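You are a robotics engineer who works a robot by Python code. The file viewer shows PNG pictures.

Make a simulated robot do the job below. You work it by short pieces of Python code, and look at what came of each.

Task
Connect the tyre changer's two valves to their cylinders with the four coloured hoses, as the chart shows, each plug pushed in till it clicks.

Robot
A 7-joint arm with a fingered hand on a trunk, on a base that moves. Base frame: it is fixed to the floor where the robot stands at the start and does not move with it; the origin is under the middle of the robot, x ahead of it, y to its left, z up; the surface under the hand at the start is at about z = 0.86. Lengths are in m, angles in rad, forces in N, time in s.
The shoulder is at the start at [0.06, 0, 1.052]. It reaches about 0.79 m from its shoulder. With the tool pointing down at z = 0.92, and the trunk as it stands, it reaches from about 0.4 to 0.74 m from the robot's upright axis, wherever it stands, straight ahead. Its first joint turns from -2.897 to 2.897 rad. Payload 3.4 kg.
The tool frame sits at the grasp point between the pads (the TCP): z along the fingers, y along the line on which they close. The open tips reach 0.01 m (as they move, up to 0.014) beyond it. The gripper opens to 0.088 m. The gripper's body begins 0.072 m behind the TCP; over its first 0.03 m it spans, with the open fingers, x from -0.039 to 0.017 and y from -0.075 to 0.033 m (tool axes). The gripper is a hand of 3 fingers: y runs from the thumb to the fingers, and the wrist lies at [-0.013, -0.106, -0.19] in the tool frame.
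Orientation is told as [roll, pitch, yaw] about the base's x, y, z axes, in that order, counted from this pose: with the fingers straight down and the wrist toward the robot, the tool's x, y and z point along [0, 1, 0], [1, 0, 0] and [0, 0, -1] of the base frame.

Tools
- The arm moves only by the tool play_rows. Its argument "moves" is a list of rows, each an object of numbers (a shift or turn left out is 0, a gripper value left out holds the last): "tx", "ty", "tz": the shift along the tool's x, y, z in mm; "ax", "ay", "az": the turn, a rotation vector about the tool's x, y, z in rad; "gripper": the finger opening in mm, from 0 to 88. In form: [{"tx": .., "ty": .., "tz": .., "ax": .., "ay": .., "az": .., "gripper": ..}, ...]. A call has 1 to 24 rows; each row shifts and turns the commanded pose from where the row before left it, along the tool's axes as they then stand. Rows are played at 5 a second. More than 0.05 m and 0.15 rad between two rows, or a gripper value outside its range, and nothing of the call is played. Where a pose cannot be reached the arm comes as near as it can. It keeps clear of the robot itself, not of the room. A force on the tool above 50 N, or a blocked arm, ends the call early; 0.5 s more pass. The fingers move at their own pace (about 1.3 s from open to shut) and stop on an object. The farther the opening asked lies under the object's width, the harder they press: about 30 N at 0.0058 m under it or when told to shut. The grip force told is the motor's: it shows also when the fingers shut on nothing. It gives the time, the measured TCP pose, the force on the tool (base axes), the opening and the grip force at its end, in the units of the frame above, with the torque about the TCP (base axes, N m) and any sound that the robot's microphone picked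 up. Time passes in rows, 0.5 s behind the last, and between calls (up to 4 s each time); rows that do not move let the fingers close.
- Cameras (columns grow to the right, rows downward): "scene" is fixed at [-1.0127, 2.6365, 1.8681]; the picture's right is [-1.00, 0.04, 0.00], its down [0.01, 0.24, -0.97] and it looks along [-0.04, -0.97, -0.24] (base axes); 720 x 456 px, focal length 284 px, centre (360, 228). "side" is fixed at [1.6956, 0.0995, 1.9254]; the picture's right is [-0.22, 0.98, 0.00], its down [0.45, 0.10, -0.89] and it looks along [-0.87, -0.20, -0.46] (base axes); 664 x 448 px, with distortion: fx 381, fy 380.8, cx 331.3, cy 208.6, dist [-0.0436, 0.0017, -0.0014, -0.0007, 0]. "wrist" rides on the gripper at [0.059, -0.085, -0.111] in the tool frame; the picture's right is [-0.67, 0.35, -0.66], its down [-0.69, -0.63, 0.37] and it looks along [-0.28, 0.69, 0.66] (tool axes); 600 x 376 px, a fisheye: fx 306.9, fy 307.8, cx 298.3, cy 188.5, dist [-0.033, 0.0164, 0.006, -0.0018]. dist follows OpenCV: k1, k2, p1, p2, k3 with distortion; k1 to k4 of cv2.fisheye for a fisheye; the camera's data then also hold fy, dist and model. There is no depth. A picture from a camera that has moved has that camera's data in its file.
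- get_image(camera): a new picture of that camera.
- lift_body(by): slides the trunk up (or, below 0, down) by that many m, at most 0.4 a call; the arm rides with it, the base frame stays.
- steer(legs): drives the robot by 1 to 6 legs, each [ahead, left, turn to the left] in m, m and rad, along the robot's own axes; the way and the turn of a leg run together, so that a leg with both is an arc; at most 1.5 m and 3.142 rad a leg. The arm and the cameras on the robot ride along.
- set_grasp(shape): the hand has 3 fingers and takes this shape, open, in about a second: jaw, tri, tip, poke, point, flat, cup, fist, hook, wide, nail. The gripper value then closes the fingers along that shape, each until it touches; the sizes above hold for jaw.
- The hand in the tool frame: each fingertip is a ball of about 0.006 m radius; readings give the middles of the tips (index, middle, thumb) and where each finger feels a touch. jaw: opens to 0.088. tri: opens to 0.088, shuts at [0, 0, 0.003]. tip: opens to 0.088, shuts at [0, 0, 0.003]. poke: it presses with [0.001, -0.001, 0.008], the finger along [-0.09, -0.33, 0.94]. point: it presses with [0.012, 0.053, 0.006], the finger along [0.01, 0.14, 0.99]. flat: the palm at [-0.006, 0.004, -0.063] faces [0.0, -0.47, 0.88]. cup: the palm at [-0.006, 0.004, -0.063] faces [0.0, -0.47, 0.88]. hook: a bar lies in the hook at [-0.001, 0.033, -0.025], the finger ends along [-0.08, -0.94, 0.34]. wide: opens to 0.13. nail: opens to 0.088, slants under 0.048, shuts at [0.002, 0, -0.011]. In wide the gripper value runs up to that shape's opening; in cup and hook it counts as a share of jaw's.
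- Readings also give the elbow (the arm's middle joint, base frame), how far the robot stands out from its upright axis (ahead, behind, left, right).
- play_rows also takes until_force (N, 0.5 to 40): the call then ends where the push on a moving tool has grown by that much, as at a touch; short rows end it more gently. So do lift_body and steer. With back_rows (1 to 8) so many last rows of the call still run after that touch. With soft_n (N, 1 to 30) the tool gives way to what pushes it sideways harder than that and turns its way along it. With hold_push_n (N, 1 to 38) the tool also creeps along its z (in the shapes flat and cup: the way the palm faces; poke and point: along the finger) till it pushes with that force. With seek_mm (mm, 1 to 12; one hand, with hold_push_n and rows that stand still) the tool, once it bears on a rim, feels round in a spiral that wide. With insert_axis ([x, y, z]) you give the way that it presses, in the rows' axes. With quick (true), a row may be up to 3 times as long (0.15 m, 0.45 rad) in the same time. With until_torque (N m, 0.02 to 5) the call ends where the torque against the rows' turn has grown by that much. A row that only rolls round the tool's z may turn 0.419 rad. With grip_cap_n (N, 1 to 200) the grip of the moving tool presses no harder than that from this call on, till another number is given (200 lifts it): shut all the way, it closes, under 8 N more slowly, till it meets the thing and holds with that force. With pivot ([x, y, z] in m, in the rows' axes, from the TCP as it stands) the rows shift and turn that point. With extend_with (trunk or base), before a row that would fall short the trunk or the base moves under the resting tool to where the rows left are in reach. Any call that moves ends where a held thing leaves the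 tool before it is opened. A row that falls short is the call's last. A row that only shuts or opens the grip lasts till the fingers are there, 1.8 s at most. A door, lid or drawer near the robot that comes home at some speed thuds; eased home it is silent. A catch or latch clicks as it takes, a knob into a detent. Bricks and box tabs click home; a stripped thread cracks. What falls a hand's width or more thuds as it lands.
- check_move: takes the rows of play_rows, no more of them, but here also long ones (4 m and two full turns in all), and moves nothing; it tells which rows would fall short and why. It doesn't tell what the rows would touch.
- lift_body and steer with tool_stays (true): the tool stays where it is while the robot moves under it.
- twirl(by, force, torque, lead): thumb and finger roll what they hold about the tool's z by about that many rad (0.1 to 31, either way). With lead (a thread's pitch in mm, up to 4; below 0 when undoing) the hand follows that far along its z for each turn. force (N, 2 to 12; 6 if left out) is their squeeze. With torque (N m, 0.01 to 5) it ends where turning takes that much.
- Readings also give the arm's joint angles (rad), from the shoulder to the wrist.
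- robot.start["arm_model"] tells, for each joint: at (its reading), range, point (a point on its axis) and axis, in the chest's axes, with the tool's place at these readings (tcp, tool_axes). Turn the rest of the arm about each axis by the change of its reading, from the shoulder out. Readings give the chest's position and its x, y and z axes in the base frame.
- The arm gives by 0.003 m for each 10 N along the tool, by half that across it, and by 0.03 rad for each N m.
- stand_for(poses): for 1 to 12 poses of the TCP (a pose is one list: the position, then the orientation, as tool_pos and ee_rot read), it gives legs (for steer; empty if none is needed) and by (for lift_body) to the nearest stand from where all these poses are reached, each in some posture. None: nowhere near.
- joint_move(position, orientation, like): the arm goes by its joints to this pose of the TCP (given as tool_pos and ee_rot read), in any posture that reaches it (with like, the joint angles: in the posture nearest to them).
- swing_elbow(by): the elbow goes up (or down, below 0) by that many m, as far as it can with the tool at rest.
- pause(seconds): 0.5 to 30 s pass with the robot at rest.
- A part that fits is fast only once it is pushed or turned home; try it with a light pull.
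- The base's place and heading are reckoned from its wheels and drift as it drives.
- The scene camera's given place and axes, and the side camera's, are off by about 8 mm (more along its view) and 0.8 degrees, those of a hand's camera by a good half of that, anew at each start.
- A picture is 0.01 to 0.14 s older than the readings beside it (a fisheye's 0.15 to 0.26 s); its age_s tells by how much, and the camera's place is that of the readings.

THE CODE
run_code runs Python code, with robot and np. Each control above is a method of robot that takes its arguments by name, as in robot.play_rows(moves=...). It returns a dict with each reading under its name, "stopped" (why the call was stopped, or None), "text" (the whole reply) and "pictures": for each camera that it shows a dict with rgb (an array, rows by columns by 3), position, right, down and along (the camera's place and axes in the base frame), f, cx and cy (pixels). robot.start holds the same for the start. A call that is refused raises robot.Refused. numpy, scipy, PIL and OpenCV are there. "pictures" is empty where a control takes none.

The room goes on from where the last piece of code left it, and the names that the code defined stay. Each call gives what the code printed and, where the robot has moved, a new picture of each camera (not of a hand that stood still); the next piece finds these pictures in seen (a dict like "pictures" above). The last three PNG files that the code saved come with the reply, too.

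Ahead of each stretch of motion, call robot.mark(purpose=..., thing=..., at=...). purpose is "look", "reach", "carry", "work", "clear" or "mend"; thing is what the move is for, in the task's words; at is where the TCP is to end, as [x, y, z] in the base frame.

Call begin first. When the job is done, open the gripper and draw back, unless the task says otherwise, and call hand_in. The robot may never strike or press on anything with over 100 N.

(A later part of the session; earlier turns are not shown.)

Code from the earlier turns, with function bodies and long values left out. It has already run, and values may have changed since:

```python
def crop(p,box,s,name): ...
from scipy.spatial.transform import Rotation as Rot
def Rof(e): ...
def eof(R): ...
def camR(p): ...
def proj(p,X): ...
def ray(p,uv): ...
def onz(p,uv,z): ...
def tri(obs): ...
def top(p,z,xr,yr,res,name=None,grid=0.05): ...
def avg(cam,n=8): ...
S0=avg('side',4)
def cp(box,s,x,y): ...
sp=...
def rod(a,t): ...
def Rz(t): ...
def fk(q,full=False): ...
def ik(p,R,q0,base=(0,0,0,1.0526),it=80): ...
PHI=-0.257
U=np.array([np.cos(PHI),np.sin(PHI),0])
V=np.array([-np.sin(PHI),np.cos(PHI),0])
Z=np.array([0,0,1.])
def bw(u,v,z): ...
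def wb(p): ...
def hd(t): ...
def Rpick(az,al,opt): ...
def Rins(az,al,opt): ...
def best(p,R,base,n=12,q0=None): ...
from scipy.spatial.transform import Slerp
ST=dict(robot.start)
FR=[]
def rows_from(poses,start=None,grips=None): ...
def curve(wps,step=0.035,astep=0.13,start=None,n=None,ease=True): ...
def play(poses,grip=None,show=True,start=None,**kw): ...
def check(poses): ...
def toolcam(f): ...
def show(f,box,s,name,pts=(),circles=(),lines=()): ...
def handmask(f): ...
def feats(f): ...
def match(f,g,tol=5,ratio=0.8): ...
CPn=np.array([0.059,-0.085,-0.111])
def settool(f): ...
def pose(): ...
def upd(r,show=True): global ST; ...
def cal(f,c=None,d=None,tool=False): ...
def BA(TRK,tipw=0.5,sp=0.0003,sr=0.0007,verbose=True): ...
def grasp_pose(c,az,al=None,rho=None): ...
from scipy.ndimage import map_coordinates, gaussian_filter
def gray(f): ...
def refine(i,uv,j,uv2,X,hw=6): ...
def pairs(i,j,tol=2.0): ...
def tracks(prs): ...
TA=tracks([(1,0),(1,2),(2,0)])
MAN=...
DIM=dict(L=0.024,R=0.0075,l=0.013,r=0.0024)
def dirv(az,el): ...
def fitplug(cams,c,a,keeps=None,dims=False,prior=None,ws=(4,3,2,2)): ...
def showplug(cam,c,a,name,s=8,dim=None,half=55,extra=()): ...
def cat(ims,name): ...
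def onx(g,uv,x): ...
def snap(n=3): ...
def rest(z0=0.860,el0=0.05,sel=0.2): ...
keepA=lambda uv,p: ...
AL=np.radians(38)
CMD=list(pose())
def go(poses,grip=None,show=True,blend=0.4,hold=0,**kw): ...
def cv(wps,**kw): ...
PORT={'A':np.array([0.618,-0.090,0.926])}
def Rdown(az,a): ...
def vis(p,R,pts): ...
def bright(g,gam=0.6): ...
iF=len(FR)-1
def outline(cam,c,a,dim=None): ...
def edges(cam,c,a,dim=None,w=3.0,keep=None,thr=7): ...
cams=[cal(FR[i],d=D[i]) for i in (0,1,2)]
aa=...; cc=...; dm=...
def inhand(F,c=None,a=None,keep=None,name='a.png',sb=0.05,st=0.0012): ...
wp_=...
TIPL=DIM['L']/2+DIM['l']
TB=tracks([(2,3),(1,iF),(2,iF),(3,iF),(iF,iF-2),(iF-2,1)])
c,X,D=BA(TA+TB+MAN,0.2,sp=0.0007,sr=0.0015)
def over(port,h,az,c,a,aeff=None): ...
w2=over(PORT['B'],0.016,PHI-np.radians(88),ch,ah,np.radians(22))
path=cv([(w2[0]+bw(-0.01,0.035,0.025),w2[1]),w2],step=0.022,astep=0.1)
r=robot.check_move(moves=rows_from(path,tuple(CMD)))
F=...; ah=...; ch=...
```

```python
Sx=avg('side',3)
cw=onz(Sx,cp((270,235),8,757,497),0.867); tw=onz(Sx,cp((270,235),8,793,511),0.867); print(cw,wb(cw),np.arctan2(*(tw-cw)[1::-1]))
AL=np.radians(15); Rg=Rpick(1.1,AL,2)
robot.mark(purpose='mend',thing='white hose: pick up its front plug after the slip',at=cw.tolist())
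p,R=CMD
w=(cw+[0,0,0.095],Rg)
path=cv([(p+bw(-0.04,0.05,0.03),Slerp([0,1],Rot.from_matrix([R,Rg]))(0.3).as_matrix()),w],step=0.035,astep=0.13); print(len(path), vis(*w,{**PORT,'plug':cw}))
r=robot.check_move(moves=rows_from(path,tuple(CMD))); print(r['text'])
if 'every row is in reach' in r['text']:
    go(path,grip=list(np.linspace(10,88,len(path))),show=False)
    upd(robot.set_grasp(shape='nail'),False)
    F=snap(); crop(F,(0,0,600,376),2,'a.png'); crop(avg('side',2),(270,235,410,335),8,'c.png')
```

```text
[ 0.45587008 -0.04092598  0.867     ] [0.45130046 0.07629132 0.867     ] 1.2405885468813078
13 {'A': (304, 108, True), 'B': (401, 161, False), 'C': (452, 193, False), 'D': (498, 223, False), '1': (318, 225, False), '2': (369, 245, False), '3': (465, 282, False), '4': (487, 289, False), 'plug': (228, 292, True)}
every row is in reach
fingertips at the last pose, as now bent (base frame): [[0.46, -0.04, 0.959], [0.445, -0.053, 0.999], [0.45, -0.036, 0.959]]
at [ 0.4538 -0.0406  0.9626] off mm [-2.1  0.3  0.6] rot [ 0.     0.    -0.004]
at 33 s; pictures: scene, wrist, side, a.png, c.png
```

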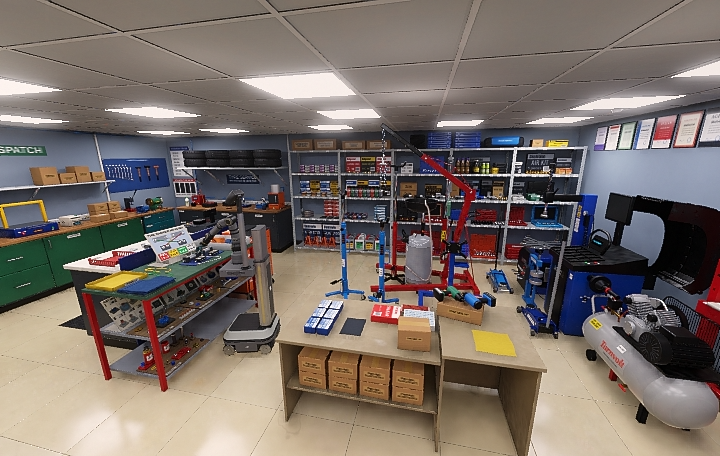

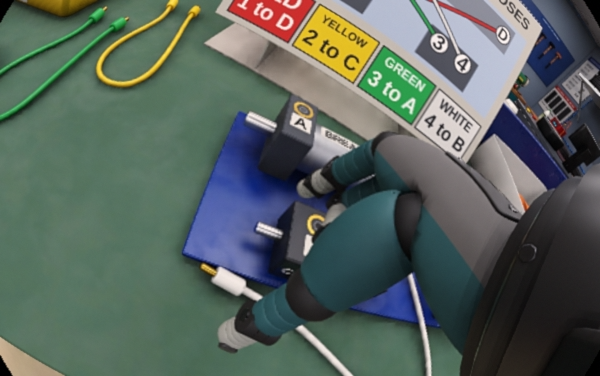

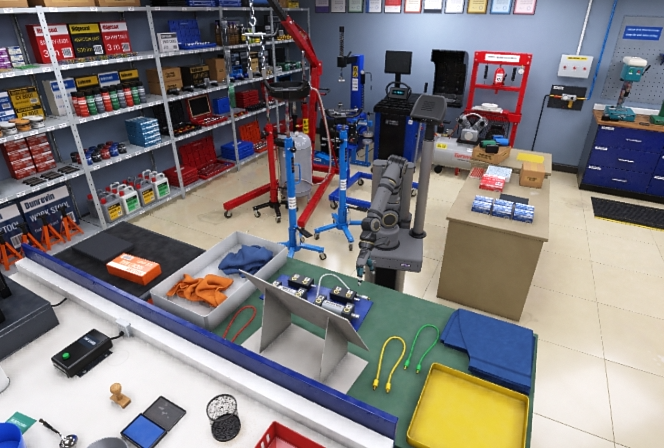

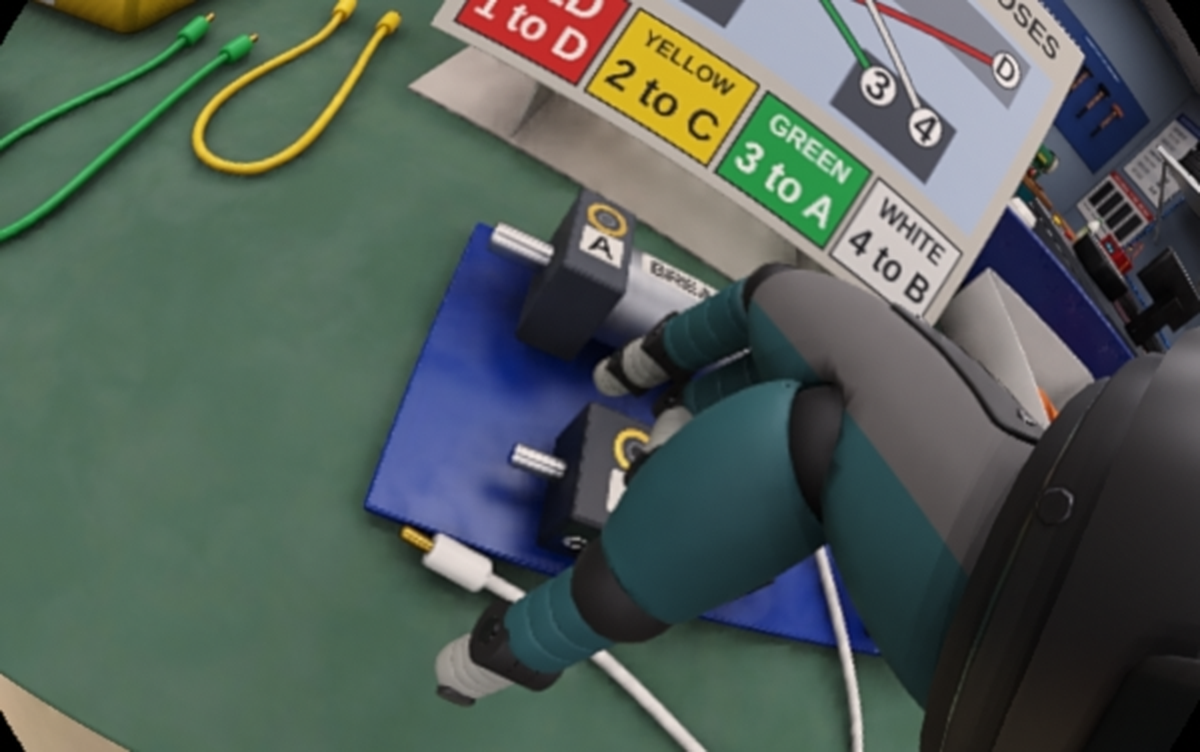

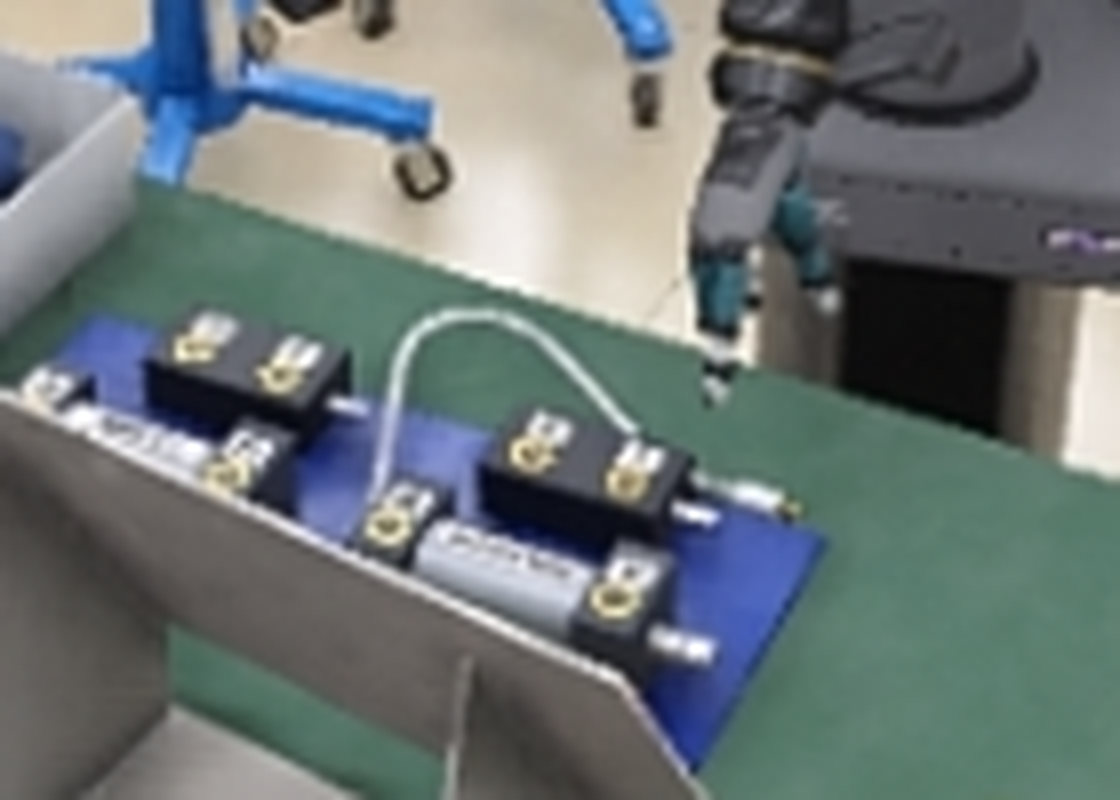

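```python
iG=len(FR)-1; g=cal(F)
c1,a1,_=fitplug([g],onz(g,(229,281),0.8675),dirv(1.15,0.03),prior=rest()); print(c1,wb(c1),a1,np.arctan2(a1[1],a1[0]))
show(g,(170,190,330,330),7,'a.png')
print('back-left corner top',tri([(g,cp((0,0),2,478,224)),(cal(FR[iF]),cp((0,0),2,277,132)),(cal(FR[0]),cp((170,160),5,908,764))]))
for z in (0.866,0.868,0.87): print(z,[np.round(wb(onz(g,cp((0,0),2,*q),z)),4) for q in ((366,505),(560,568),(700,612),(878,650))])
top(g,0.868,(0.36,0.70),(-0.25,0.1),0.0003,'b.png',grid=0.025)
```

```text
fit n [57] rms px 0.31 sd mm/mrad [ 0.1  0.1  0.4 12.1 27.4]
[ 0.46329903 -0.04031852  0.86746567] [0.45833101 0.07876712 0.86746567] [0.37507451 0.92657856 0.02777199] 1.1861630470419244
back-left corner top (array([ 0.65552766, -0.04149968,  0.86596246]), [array([ 0.4, -0.5]), array([-0.5, -0.3]), array([-0.1,  0.1])])
0.866 [array([0.4664, 0.1192, 0.866 ]), array([0.4724, 0.0363, 0.866 ]), array([ 0.4735, -0.0353,  0.866 ]), array([ 0.4794, -0.1669,  0.866 ])]
0.868 [array([0.4656, 0.1192, 0.868 ]), array([0.4715, 0.0371, 0.868 ]), array([ 0.4726, -0.034 ,  0.868 ]), array([ 0.4785, -0.1643,  0.868 ])]
0.87 [array([0.4648, 0.1192, 0.87  ]), array([0.4707, 0.0378, 0.87  ]), array([ 0.4717, -0.0326,  0.87  ]), array([ 0.4775, -0.1617,  0.87  ])]
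at 33 s; pictures: a.png, b.png
```

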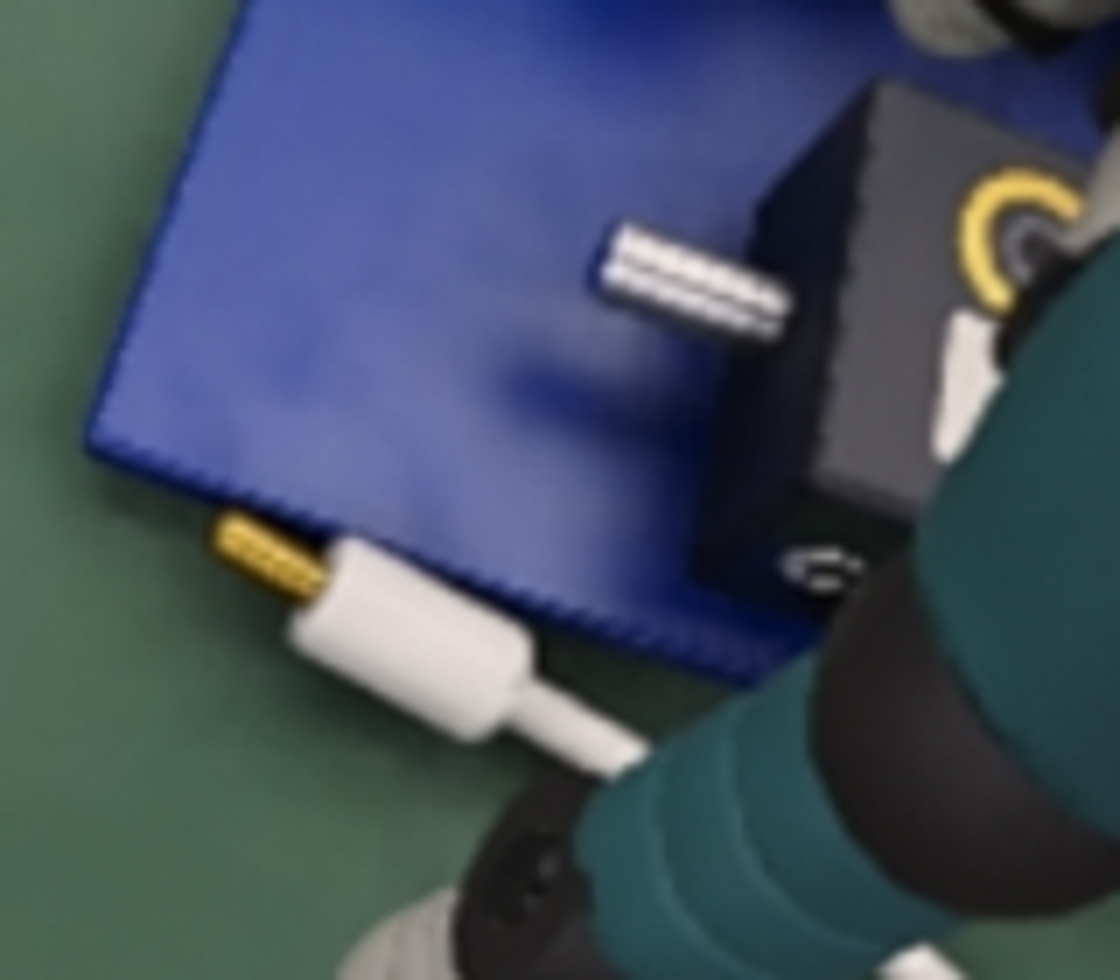

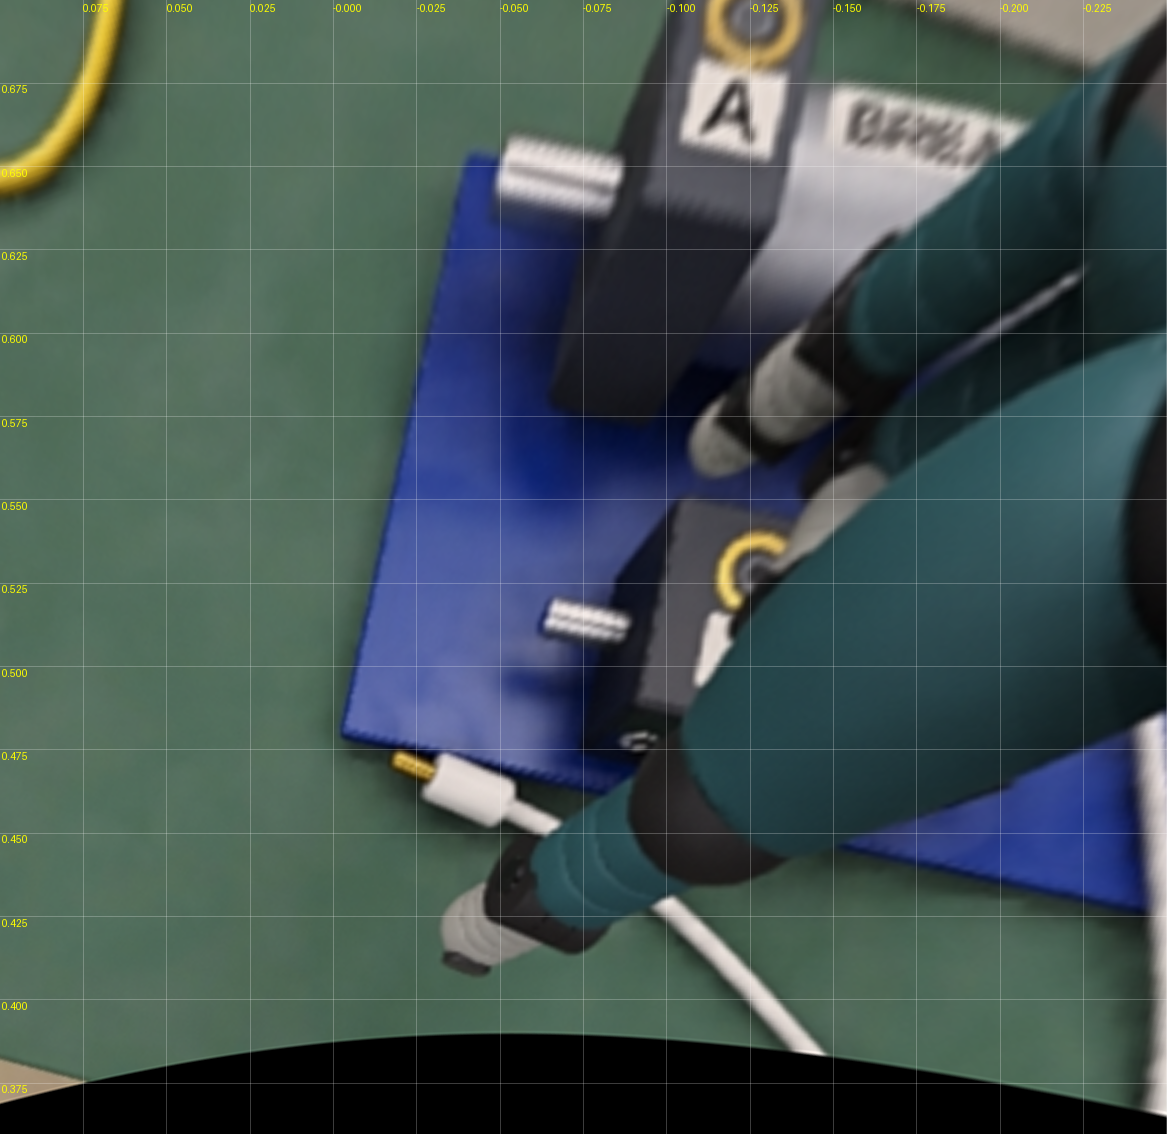

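```python
PINCH=np.array([0.002,-0.0008,-0.012])
def pinch_pose(c,az,zc,al=None,back=0.002):
    """tips' middle at height zc over the plug's axis, a little behind the body's centre"""
    R=Rpick(az,AL if al is None else al,2); q=np.array([c[0],c[1],zc])-hd(az)*back; return q-R@PINCH,R
az=np.arctan2(a1[1],a1[0])
w1=pinch_pose(c1,az,0.897); w2=pinch_pose(c1,az,0.8755)
path=cv([w1],step=0.014); r=robot.check_move(moves=rows_from(path+[w2],tuple(CMD))); print(r['text'],len(path))
go(path,grip=25,hold=1,grip_cap_n=200)
F=snap(); g=cal(F); show(g,(180,170,380,340),6,'a.png',circles=[(F['tp']+F['tR']@np.array(t),0.006) for t in ST['fingertips']],pts=[c1])
c1,a1,_=fitplug([g],c1,a1,keeps=[lambda uv,p:uv[0]<268],prior=rest()); print(c1,a1)
```

```text
every row is in reach
fingertips at the last pose, as now bent (base frame): [[0.508, -0.057, 0.86], [0.455, -0.054, 0.899], [0.418, -0.021, 0.862]] 7
time_s: 35.3
contact_force: [-0.6, -0.6, -0.6]
moment: [-0.05, 0.01, -0.02]
finger_gap: 0.0254
grasp_force: 0.0
fingertips: [[0.0015, 0.0177, -0.0109], [-0.0061, -0.0036, -0.0394], [0.0014, -0.0191, -0.0105]]
joint angles: [0.709, 0.229, 0.517, 2.342, -0.11, -0.08, 0.347]
elbow: [0.1406, -0.0437, 1.2998]
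at [ 0.4633 -0.0427  0.8854] off mm [-0.5 -1.3  0.5] rot [ 0.002 -0.001 -0.002]
fit n [39] rms px 0.34 sd mm/mrad [ 0.4  0.1  0.6 29.1 49.8]
[ 0.46392322 -0.04162256  0.8676811 ] [0.38467019 0.92141768 0.054939  ]
at 35 s; pictures: scene, wrist, side, a.png
```

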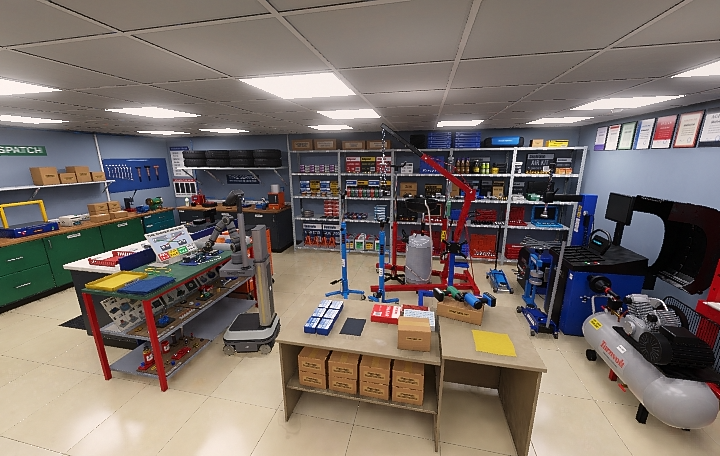

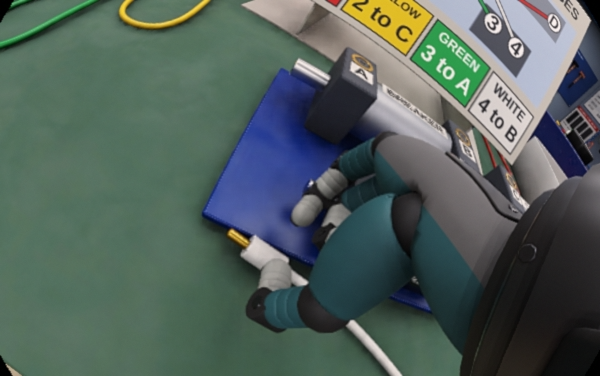

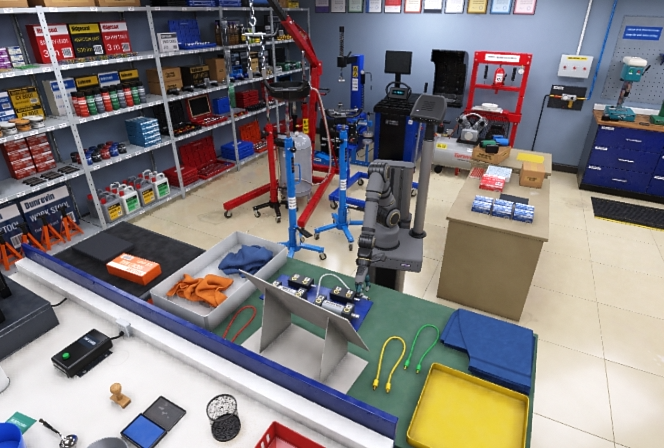

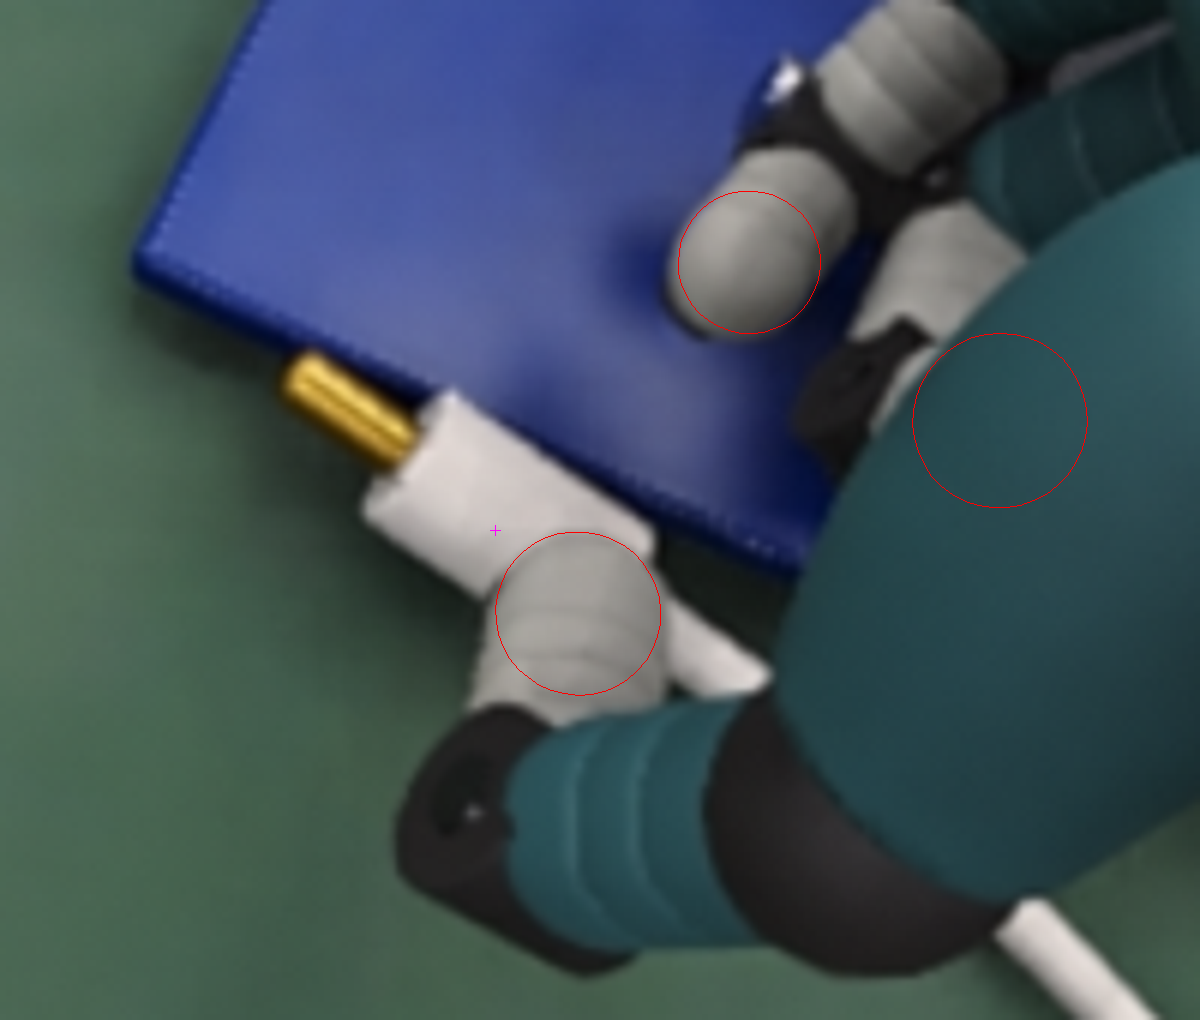

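```python
PINCH=np.array([0.0015,-0.0007,-0.0108])
az=np.arctan2(a1[1],a1[0]); yv=hd(az-np.pi/2)
w1=pinch_pose(c1-yv*0.003,az,0.8752,back=0.001)
w2=pinch_pose(c1-U*0.014+V*0.002,az+0.06,0.8748,back=0.001)
w3=pinch_pose(c1-U*0.028+V*0.003,az+0.12,0.872,back=0.001)
path=cv([w1],step=0.005,ease=False)+curve([w2,w3],start=w1,step=0.006,ease=False)
go(path,until_force=4)
F=snap(); g=cal(F); show(g,(180,170,380,340),6,'a.png',circles=[(F['tp']+F['tR']@np.array(t),0.006) for t in ST['fingertips']],pts=[c1])
```

```text
time_s: 37.2
contact_force: [-0.3, 2.6, 0.4]
moment: [-0.13, -0.07, 0.02]
finger_gap: 0.025
grasp_force: 0.0
fingertips: [[0.0027, 0.0193, -0.0098], [-0.0082, -0.0037, -0.0408], [0.0014, -0.0191, -0.0105]]
touch: [-, [-0.0141, 0.0284, -0.0429], -]
joint angles: [0.611, 0.286, 0.421, 2.351, -0.077, -0.154, 0.3]
elbow: [0.1527, -0.05, 1.2941]
stopped in row 7: the force on the tool changed by as much as was asked; the commanded pose now lies on the row's line, as far along as the tool got
at [ 0.4617 -0.0398  0.8667] off mm [23.4 -8.4  5.5] rot [-0.    -0.002 -0.103]
at 37 s; pictures: scene, wrist, side, a.png
```

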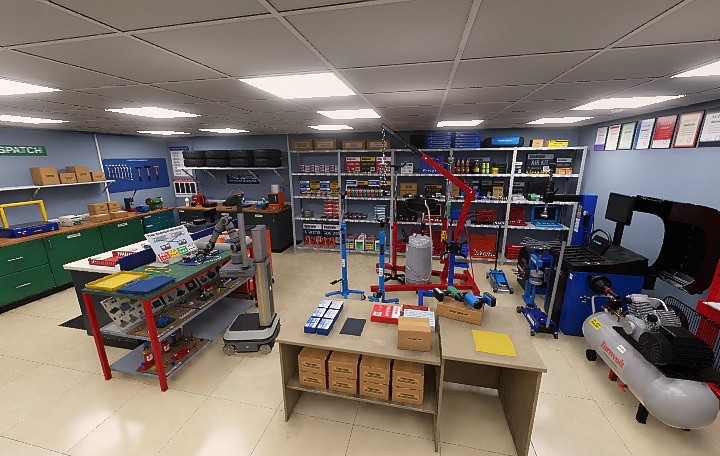

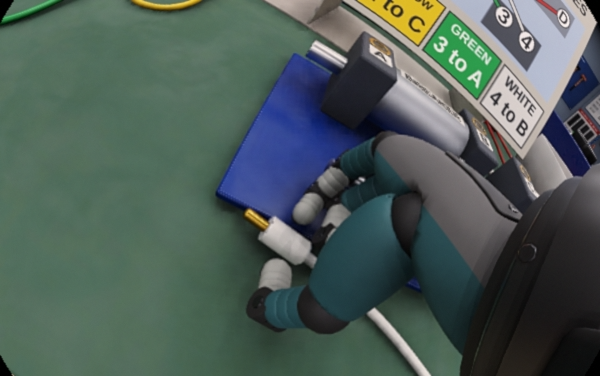

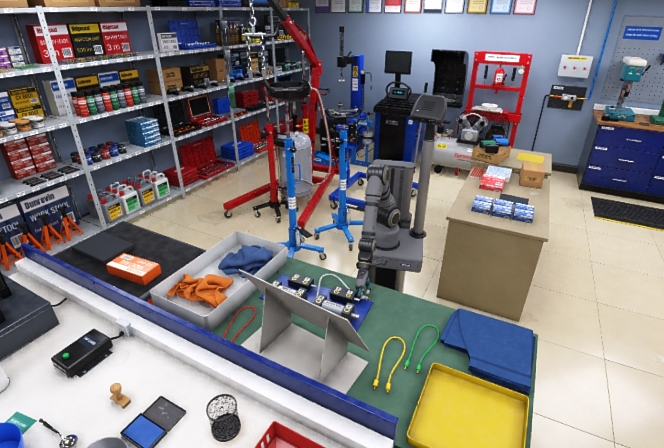

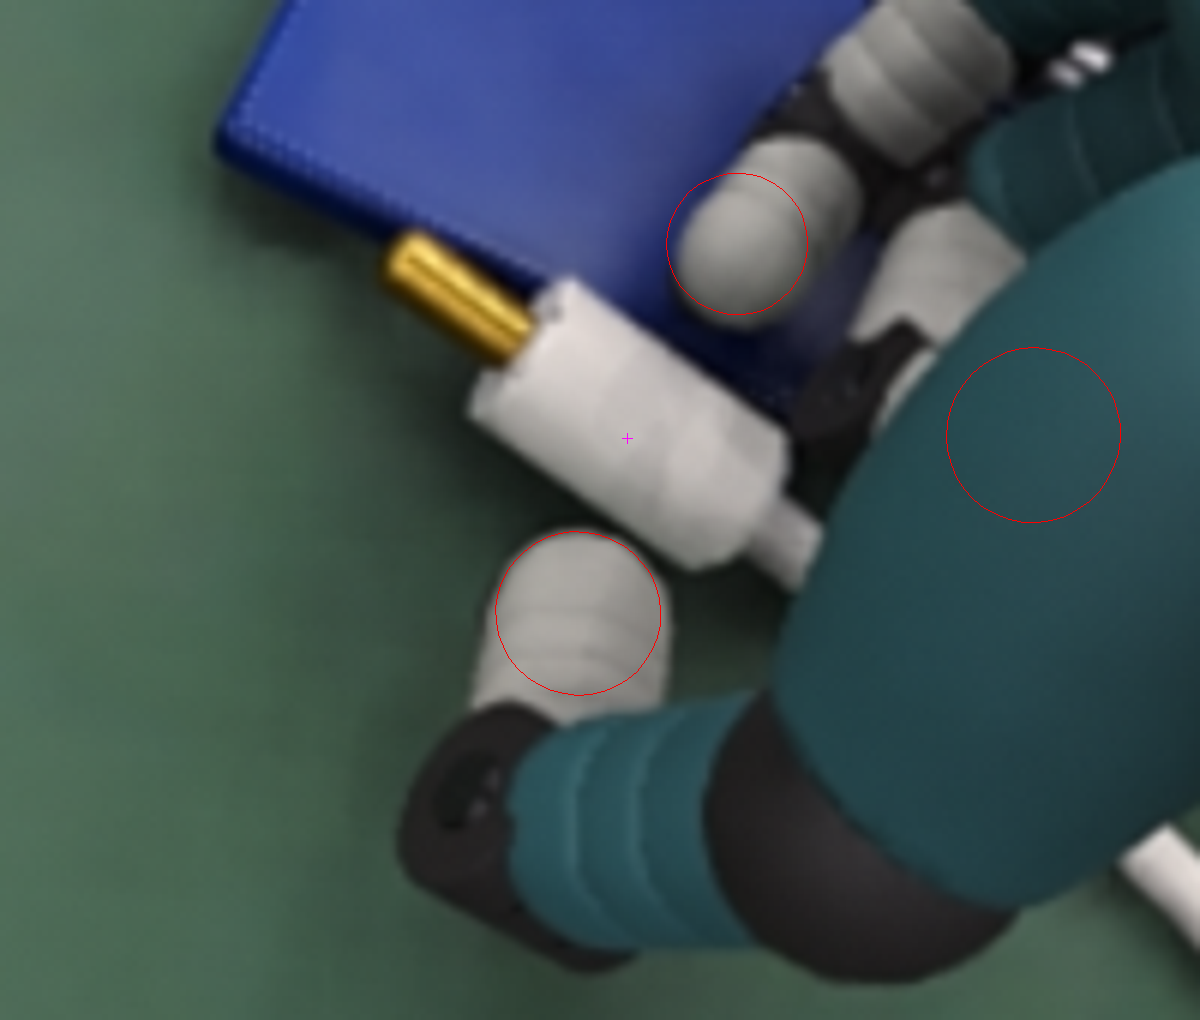

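```python
w1=pinch_pose(c1-U*0.008+V*0.002,az+0.03,0.8752,back=0.001)
w2=pinch_pose(c1-U*0.017+V*0.002,az+0.07,0.8745,back=0.001)
path=cv([w1,w2,w3],step=0.005,ease=False)
go(path,until_force=6)
F=snap(); g=cal(F); show(g,(180,170,380,340),6,'a.png',circles=[(F['tp']+F['tR']@np.array(t),0.006) for t in ST['fingertips']],pts=[c1])
```

```text
time_s: 39.0
contact_force: [-1.2, -0.4, 0.5]
moment: [0.04, -0.02, -0.02]
finger_gap: 0.0255
grasp_force: 0.0
fingertips: [[0.0027, 0.0193, -0.0098], [-0.008, -0.0035, -0.0386], [0.0014, -0.0191, -0.0105]]
joint angles: [0.873, 0.293, 0.651, 2.424, -0.314, -0.178, 0.379]
elbow: [0.1433, -0.0617, 1.2925]
at [ 0.4393 -0.0315  0.8607] off mm [ 1.  -0.1 -0.5] rot [-0.001 -0.001  0.011]
at 39 s; pictures: scene, wrist, side, a.png
```

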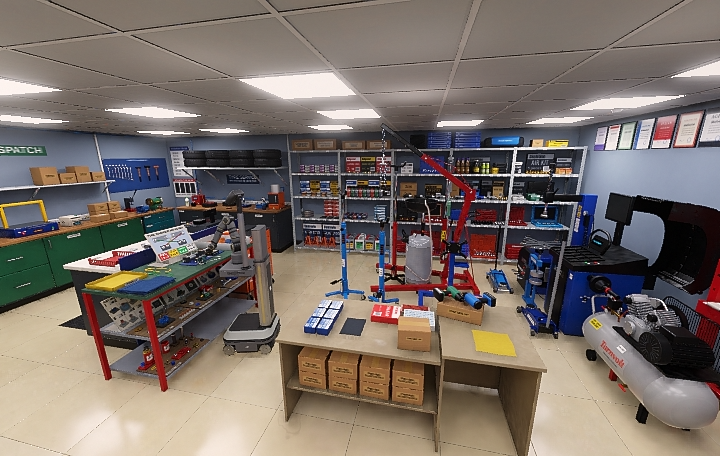

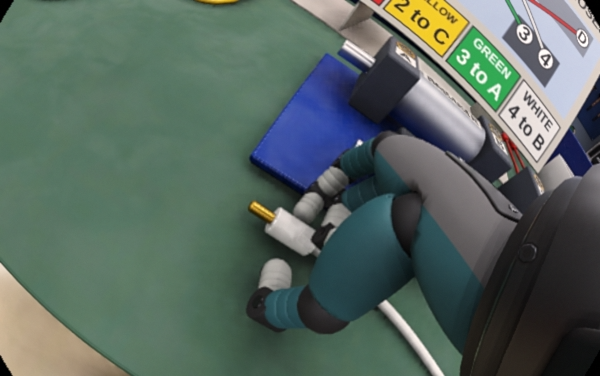

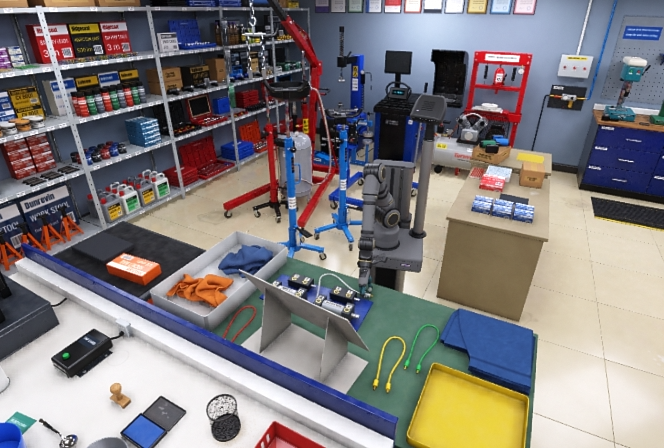

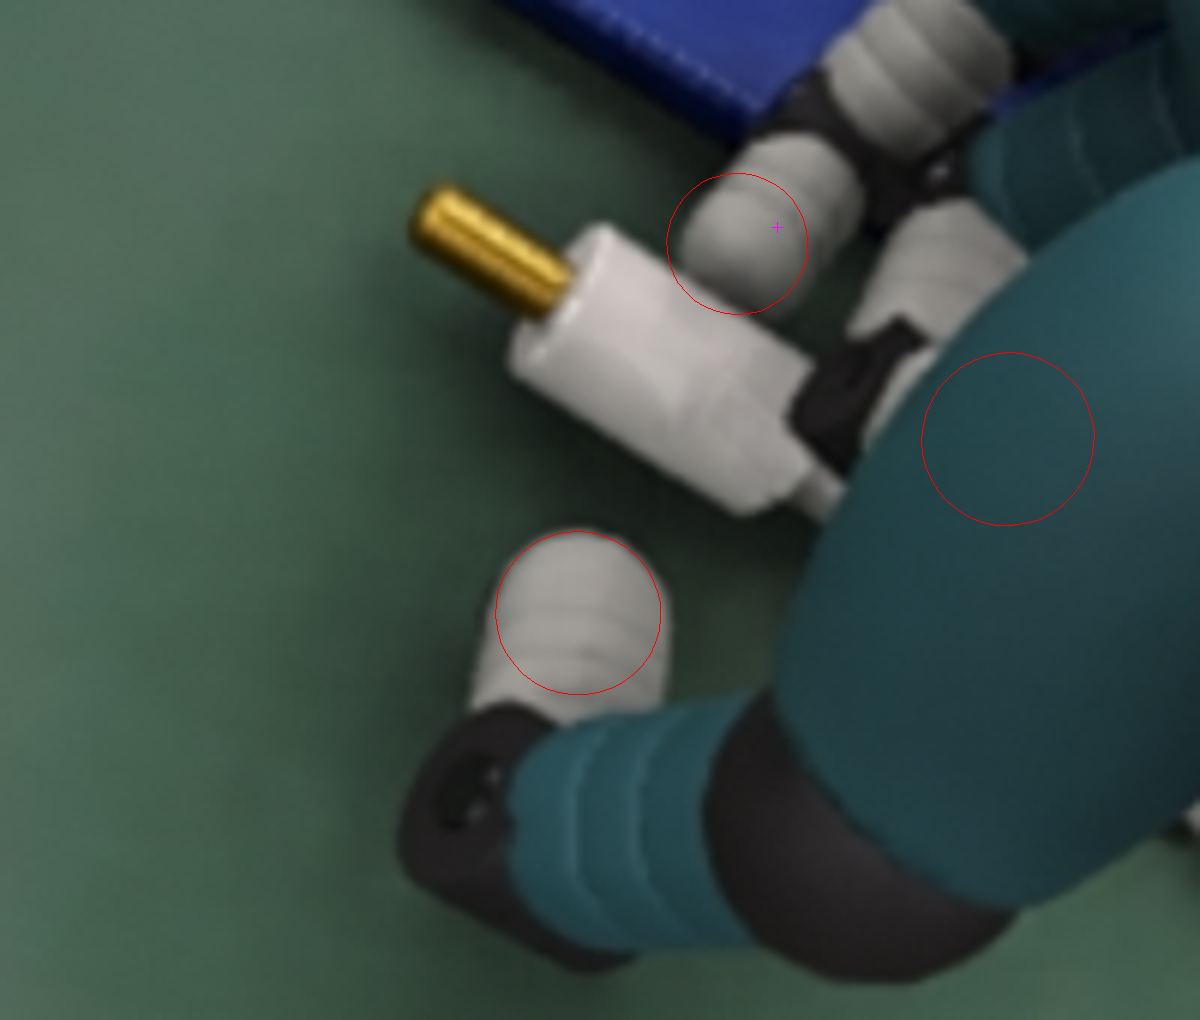

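```python
c1,a1,_=fitplug([g],onz(g,cp((180,170),6,665,370),0.8675),dirv(az+0.15,0.03),keeps=[lambda uv,p:uv[0]<308],prior=rest()); p,R=pose()
print(wb(c1),a1,np.arctan2(a1[1],a1[0]),'tool',R.T@(c1-p)*1000,R.T@a1)
az=np.arctan2(a1[1],a1[0]); yv=hd(az-np.pi/2)
w=pinch_pose(c1-yv*0.006,az,0.8645,back=0.0015)
go(cv([w],step=0.002,ease=False),until_force=3)
F=snap(); g=cal(F); show(g,(215,180,345,320),7,'a.png',circles=[(F['tp']+F['tR']@np.array(t),0.006) for t in ST['fingertips']],pts=[c1])
print([np.round(F['tp']+F['tR']@np.array(t),4) for t in ST['fingertips']])
```

```text
fit n [48] rms px 0.3 sd mm/mrad [ 0.3  0.1  0.4 21.9 29.9]
[0.43931756 0.08052395 0.86789625] [0.18920099 0.97861429 0.08072828] 1.3798169655638448 tool [ 1.27656213  6.40570026 -7.08297518] [ 0.98119243 -0.07342593  0.17852185]
time_s: 40.3
contact_force: [-2.1, 0.9, 1.2]
moment: [-0.02, -0.04, -0.04]
finger_gap: 0.0241
grasp_force: 0.0
fingertips: [[0.0018, 0.0181, -0.0108], [-0.008, -0.0035, -0.0386], [0.0014, -0.0191, -0.0105]]
touch: [[-0.001, 0.0347, -0.0134], -, -]
joint angles: [0.949, 0.333, 0.709, 2.412, -0.401, -0.176, 0.38]
elbow: [0.1436, -0.0751, 1.2916]
stopped in row 4: the force on the tool changed by as much as was asked; the commanded pose now lies on the row's line, as far along as the tool got
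at [ 0.4391 -0.0317  0.8573] off mm [-1.   1.3  3.6] rot [-0.004 -0.004 -0.026]
[array([ 0.4567, -0.0365,  0.8684]), array([ 0.4319, -0.0481,  0.8927]), array([ 0.4203, -0.0288,  0.8678])]
at 41 s; pictures: scene, wrist, side, a.png
```

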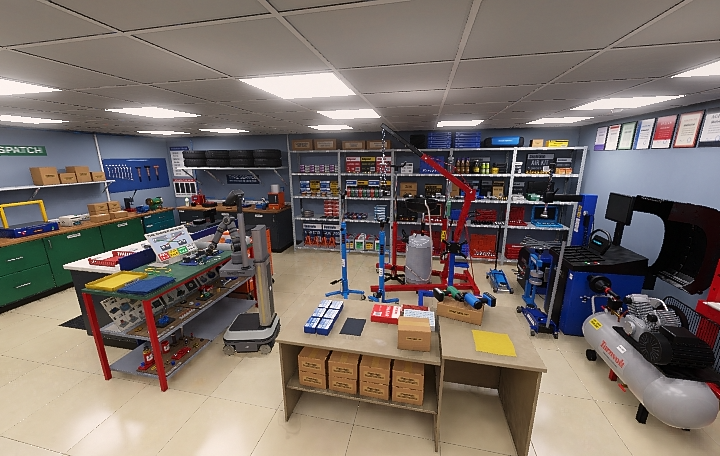

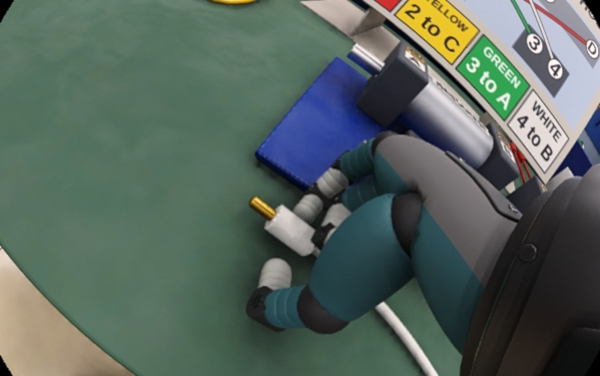

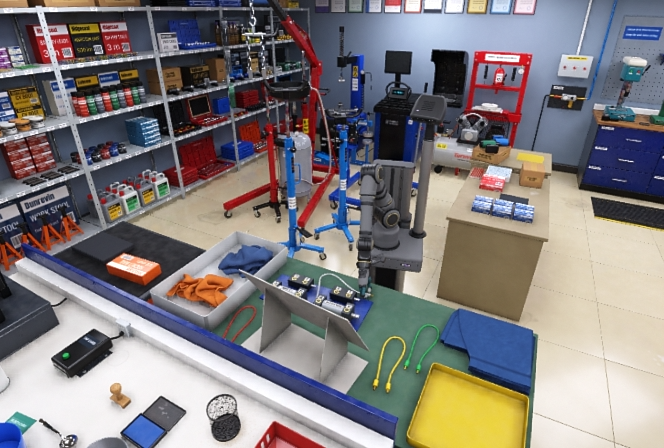

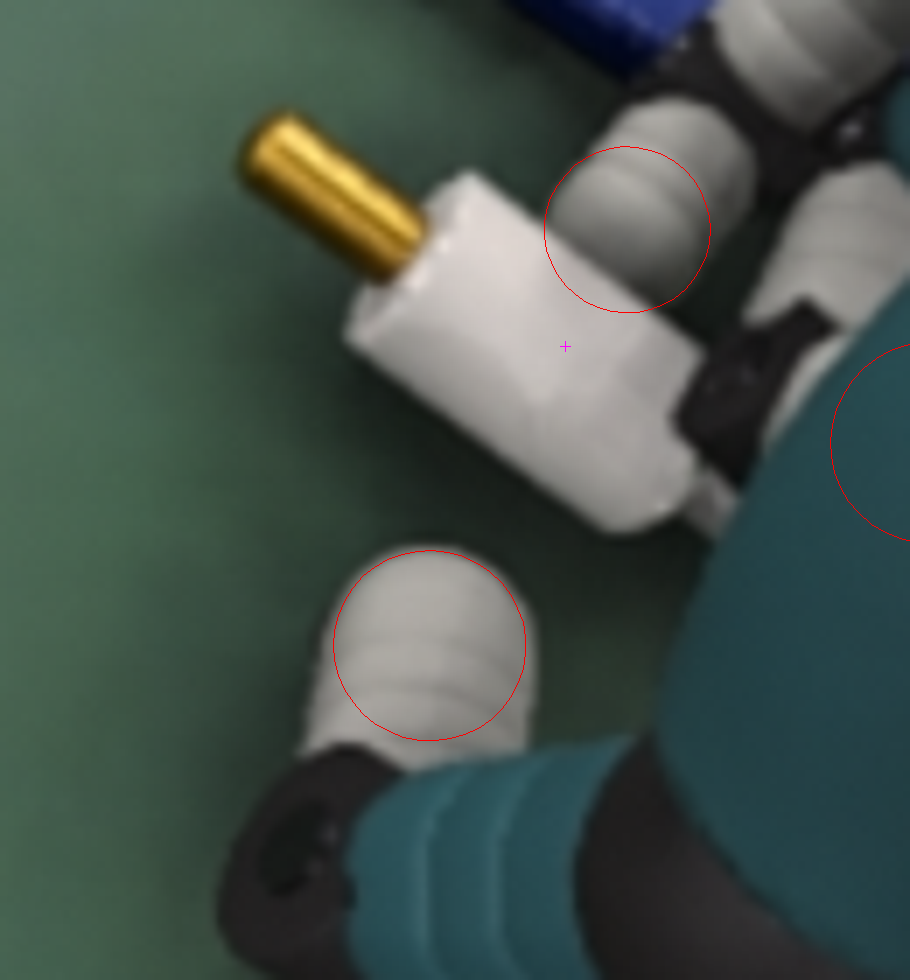

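```python
p,R=CMD
go(cv([(p-U*0.004-Z*0.0005,R)],n=2),show=False)
p,R=CMD
go([(p,R)]*6,grip=[25,25,25,0,0,0],hold_push_n=3,grip_cap_n=12)
F=snap(); g=cal(F); tc=[F['tp']+F['tR']@np.array(t) for t in ST.get('touch',[]) if t is not None and len(t)==3]
show(g,(215,180,345,320),7,'a.png',circles=[(F['tp']+F['tR']@np.array(t),0.006) for t in ST['fingertips']],pts=tc)
print([np.round(F['tp']+F['tR']@np.array(t),4) for t in ST['fingertips']])
```

```text
at [ 0.4359 -0.0304  0.8565] off mm [ 0.7  0.3 -0.3] rot [0.006 0.004 0.009]
time_s: 43.8
contact_force: [-0.3, 0.7, 2.2]
mean force: [-0.32, -0.01, 1.94]
moment: [-0.04, 0.04, -0.01]
finger_gap: 0.0094
grasp_force: 5.4
fingertips: [[0.0033, 0.0076, -0.0105], [-0.0069, -0.0032, -0.0447], [0.0026, -0.0129, -0.0121]]
touch: [[0.0027, 0.0063, -0.0114], -, [0.0034, -0.0094, -0.0119]]
joint angles: [0.967, 0.34, 0.724, 2.419, -0.417, -0.18, 0.386]
elbow: [0.1431, -0.0788, 1.2929]
at [ 0.4357 -0.0296  0.855 ] off mm [ 0.2  1.  -1.7] rot [0.006 0.001 0.006]
[array([ 0.4432, -0.0307,  0.866 ]), array([ 0.4288, -0.0469,  0.8963]), array([ 0.4229, -0.0276,  0.8673])]
at 44 s; pictures: scene, wrist, side, a.png
```

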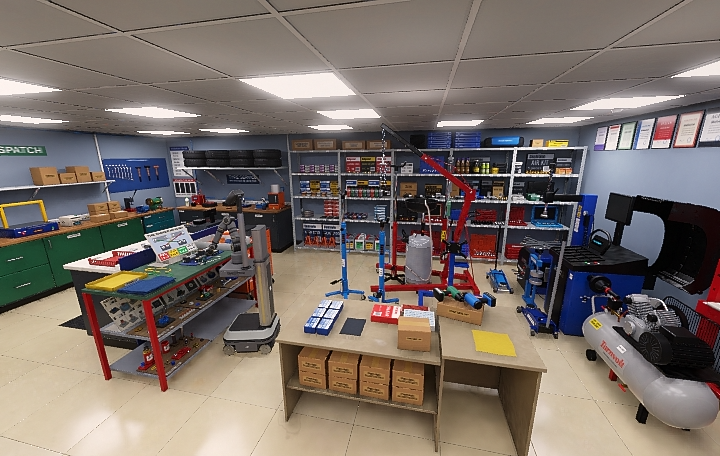

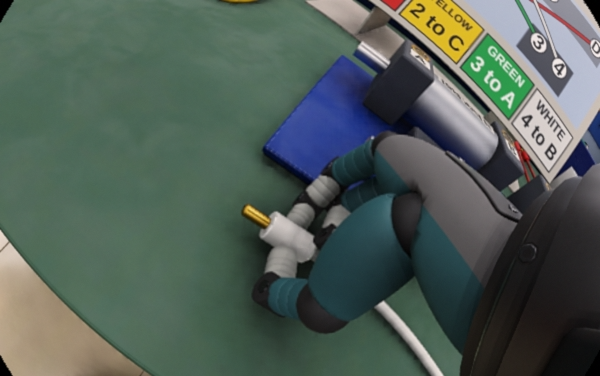

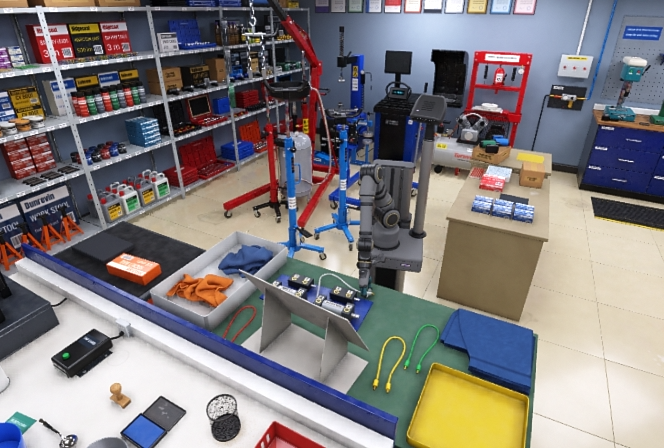

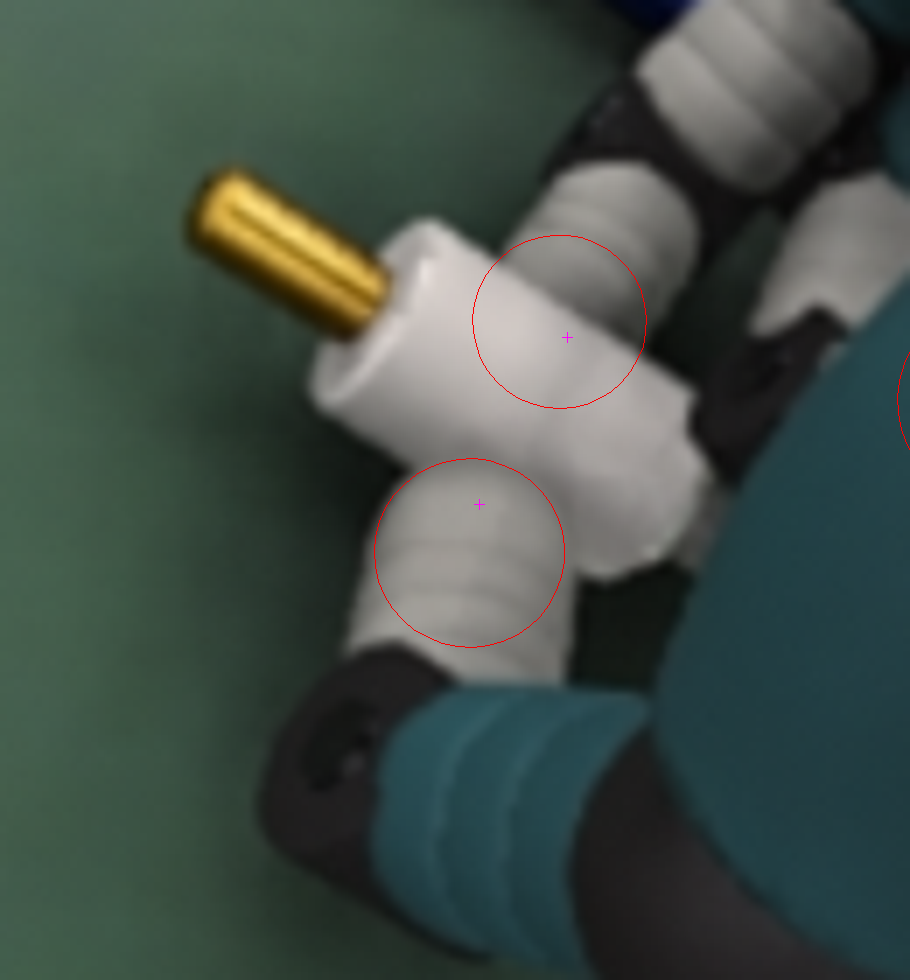

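```python
def inhand(F,c=None,a=None,keep=None,name='a.png',sb=0.06,st=0.002,gam=0.7,ws=(5,3,2,2)):
    g=bright(cal(F,tool=True),gam); tc=[np.array(t) for t in F['st'].get('touch',[]) if t is not None and len(t)==3]
    ft=np.array(F['st']['fingertips']); m=(ft[0]+ft[2])/2
    if c is None: c=m.copy(); a=np.array([np.cos(0.2),0,np.sin(0.2)])
    th=proj(g,ft[2]); ix=proj(g,ft[0])
    kp=keep or (lambda uv,p: not(np.linalg.norm(uv-th)<15.5 or uv[0]>311))
    def pr(c,a):
        d=m-c; d=d-(d@a)*a; return np.r_[d/[st,0.0008,st],a[1]/sb]
    c,a,_=fitplug([g],c,a,keeps=[kp],prior=pr,ws=ws)
    print('in hand c',np.round(c*1000,1),'alpha',round(np.degrees(np.arctan2(a[2],a[0])),1),'beta',round(np.degrees(np.arcsin(a[1])),1),'tip',np.round((c+a*TIPL)*1000,1),'pinch mid',np.round(m*1000,1))
    if name: showplug(g,c,a,name,s=8,half=50,extra=tc)
    return c,a
ch,ah=inhand(F,name='b.png')
robot.mark(purpose='carry',thing='white hose plug to port 4',at=(PORT['4']+[0,0,0.015]).tolist())
p,R=CMD
go(cv([(p+Z*0.05,R)],step=0.009),grip=0,grip_cap_n=30)
F=snap(); ch,ah=inhand(F,ch,ah)
```

```text
fit n [44] rms px 0.34 sd mm/mrad [ 0.2  0.3  0.4 16.7 25.8]
in hand c [  4.7  -2.3 -13. ] alpha 6.5 beta -6.1 tip [ 29.4  -4.9 -10.2] pinch mid [  2.9  -2.6 -11.3]
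time_s: 45.8
contact_force: [0.1, 0.0, 0.8]
moment: [0.01, -0.01, 0.02]
finger_gap: 0.0081
grasp_force: 13.6
fingertips: [[0.0038, 0.0082, -0.0114], [-0.0073, -0.002, -0.0492], [0.0018, -0.0123, -0.0133]]
touch: [[0.0035, 0.0049, -0.0105], -, [0.0026, -0.0075, -0.0139]]
joint angles: [1.55, 0.298, 1.337, 2.416, -0.552, 0.019, 0.525]
elbow: [0.0958, -0.0817, 1.3016]
at [ 0.4358 -0.029   0.9052] off mm [0.1 0.5 0.2] rot [-0.002  0.001  0.001]
fit n [43] rms px 0.27 sd mm/mrad [ 0.2  0.4  0.4 14.9 22.4]
in hand c [  4.5  -1.4 -13.2] alpha 3.3 beta -6.8 tip [ 29.3  -4.4 -11.8] pinch mid [  2.8  -2.  -12.4]
at 46 s; pictures: scene, wrist, side, b.png, a.png
```

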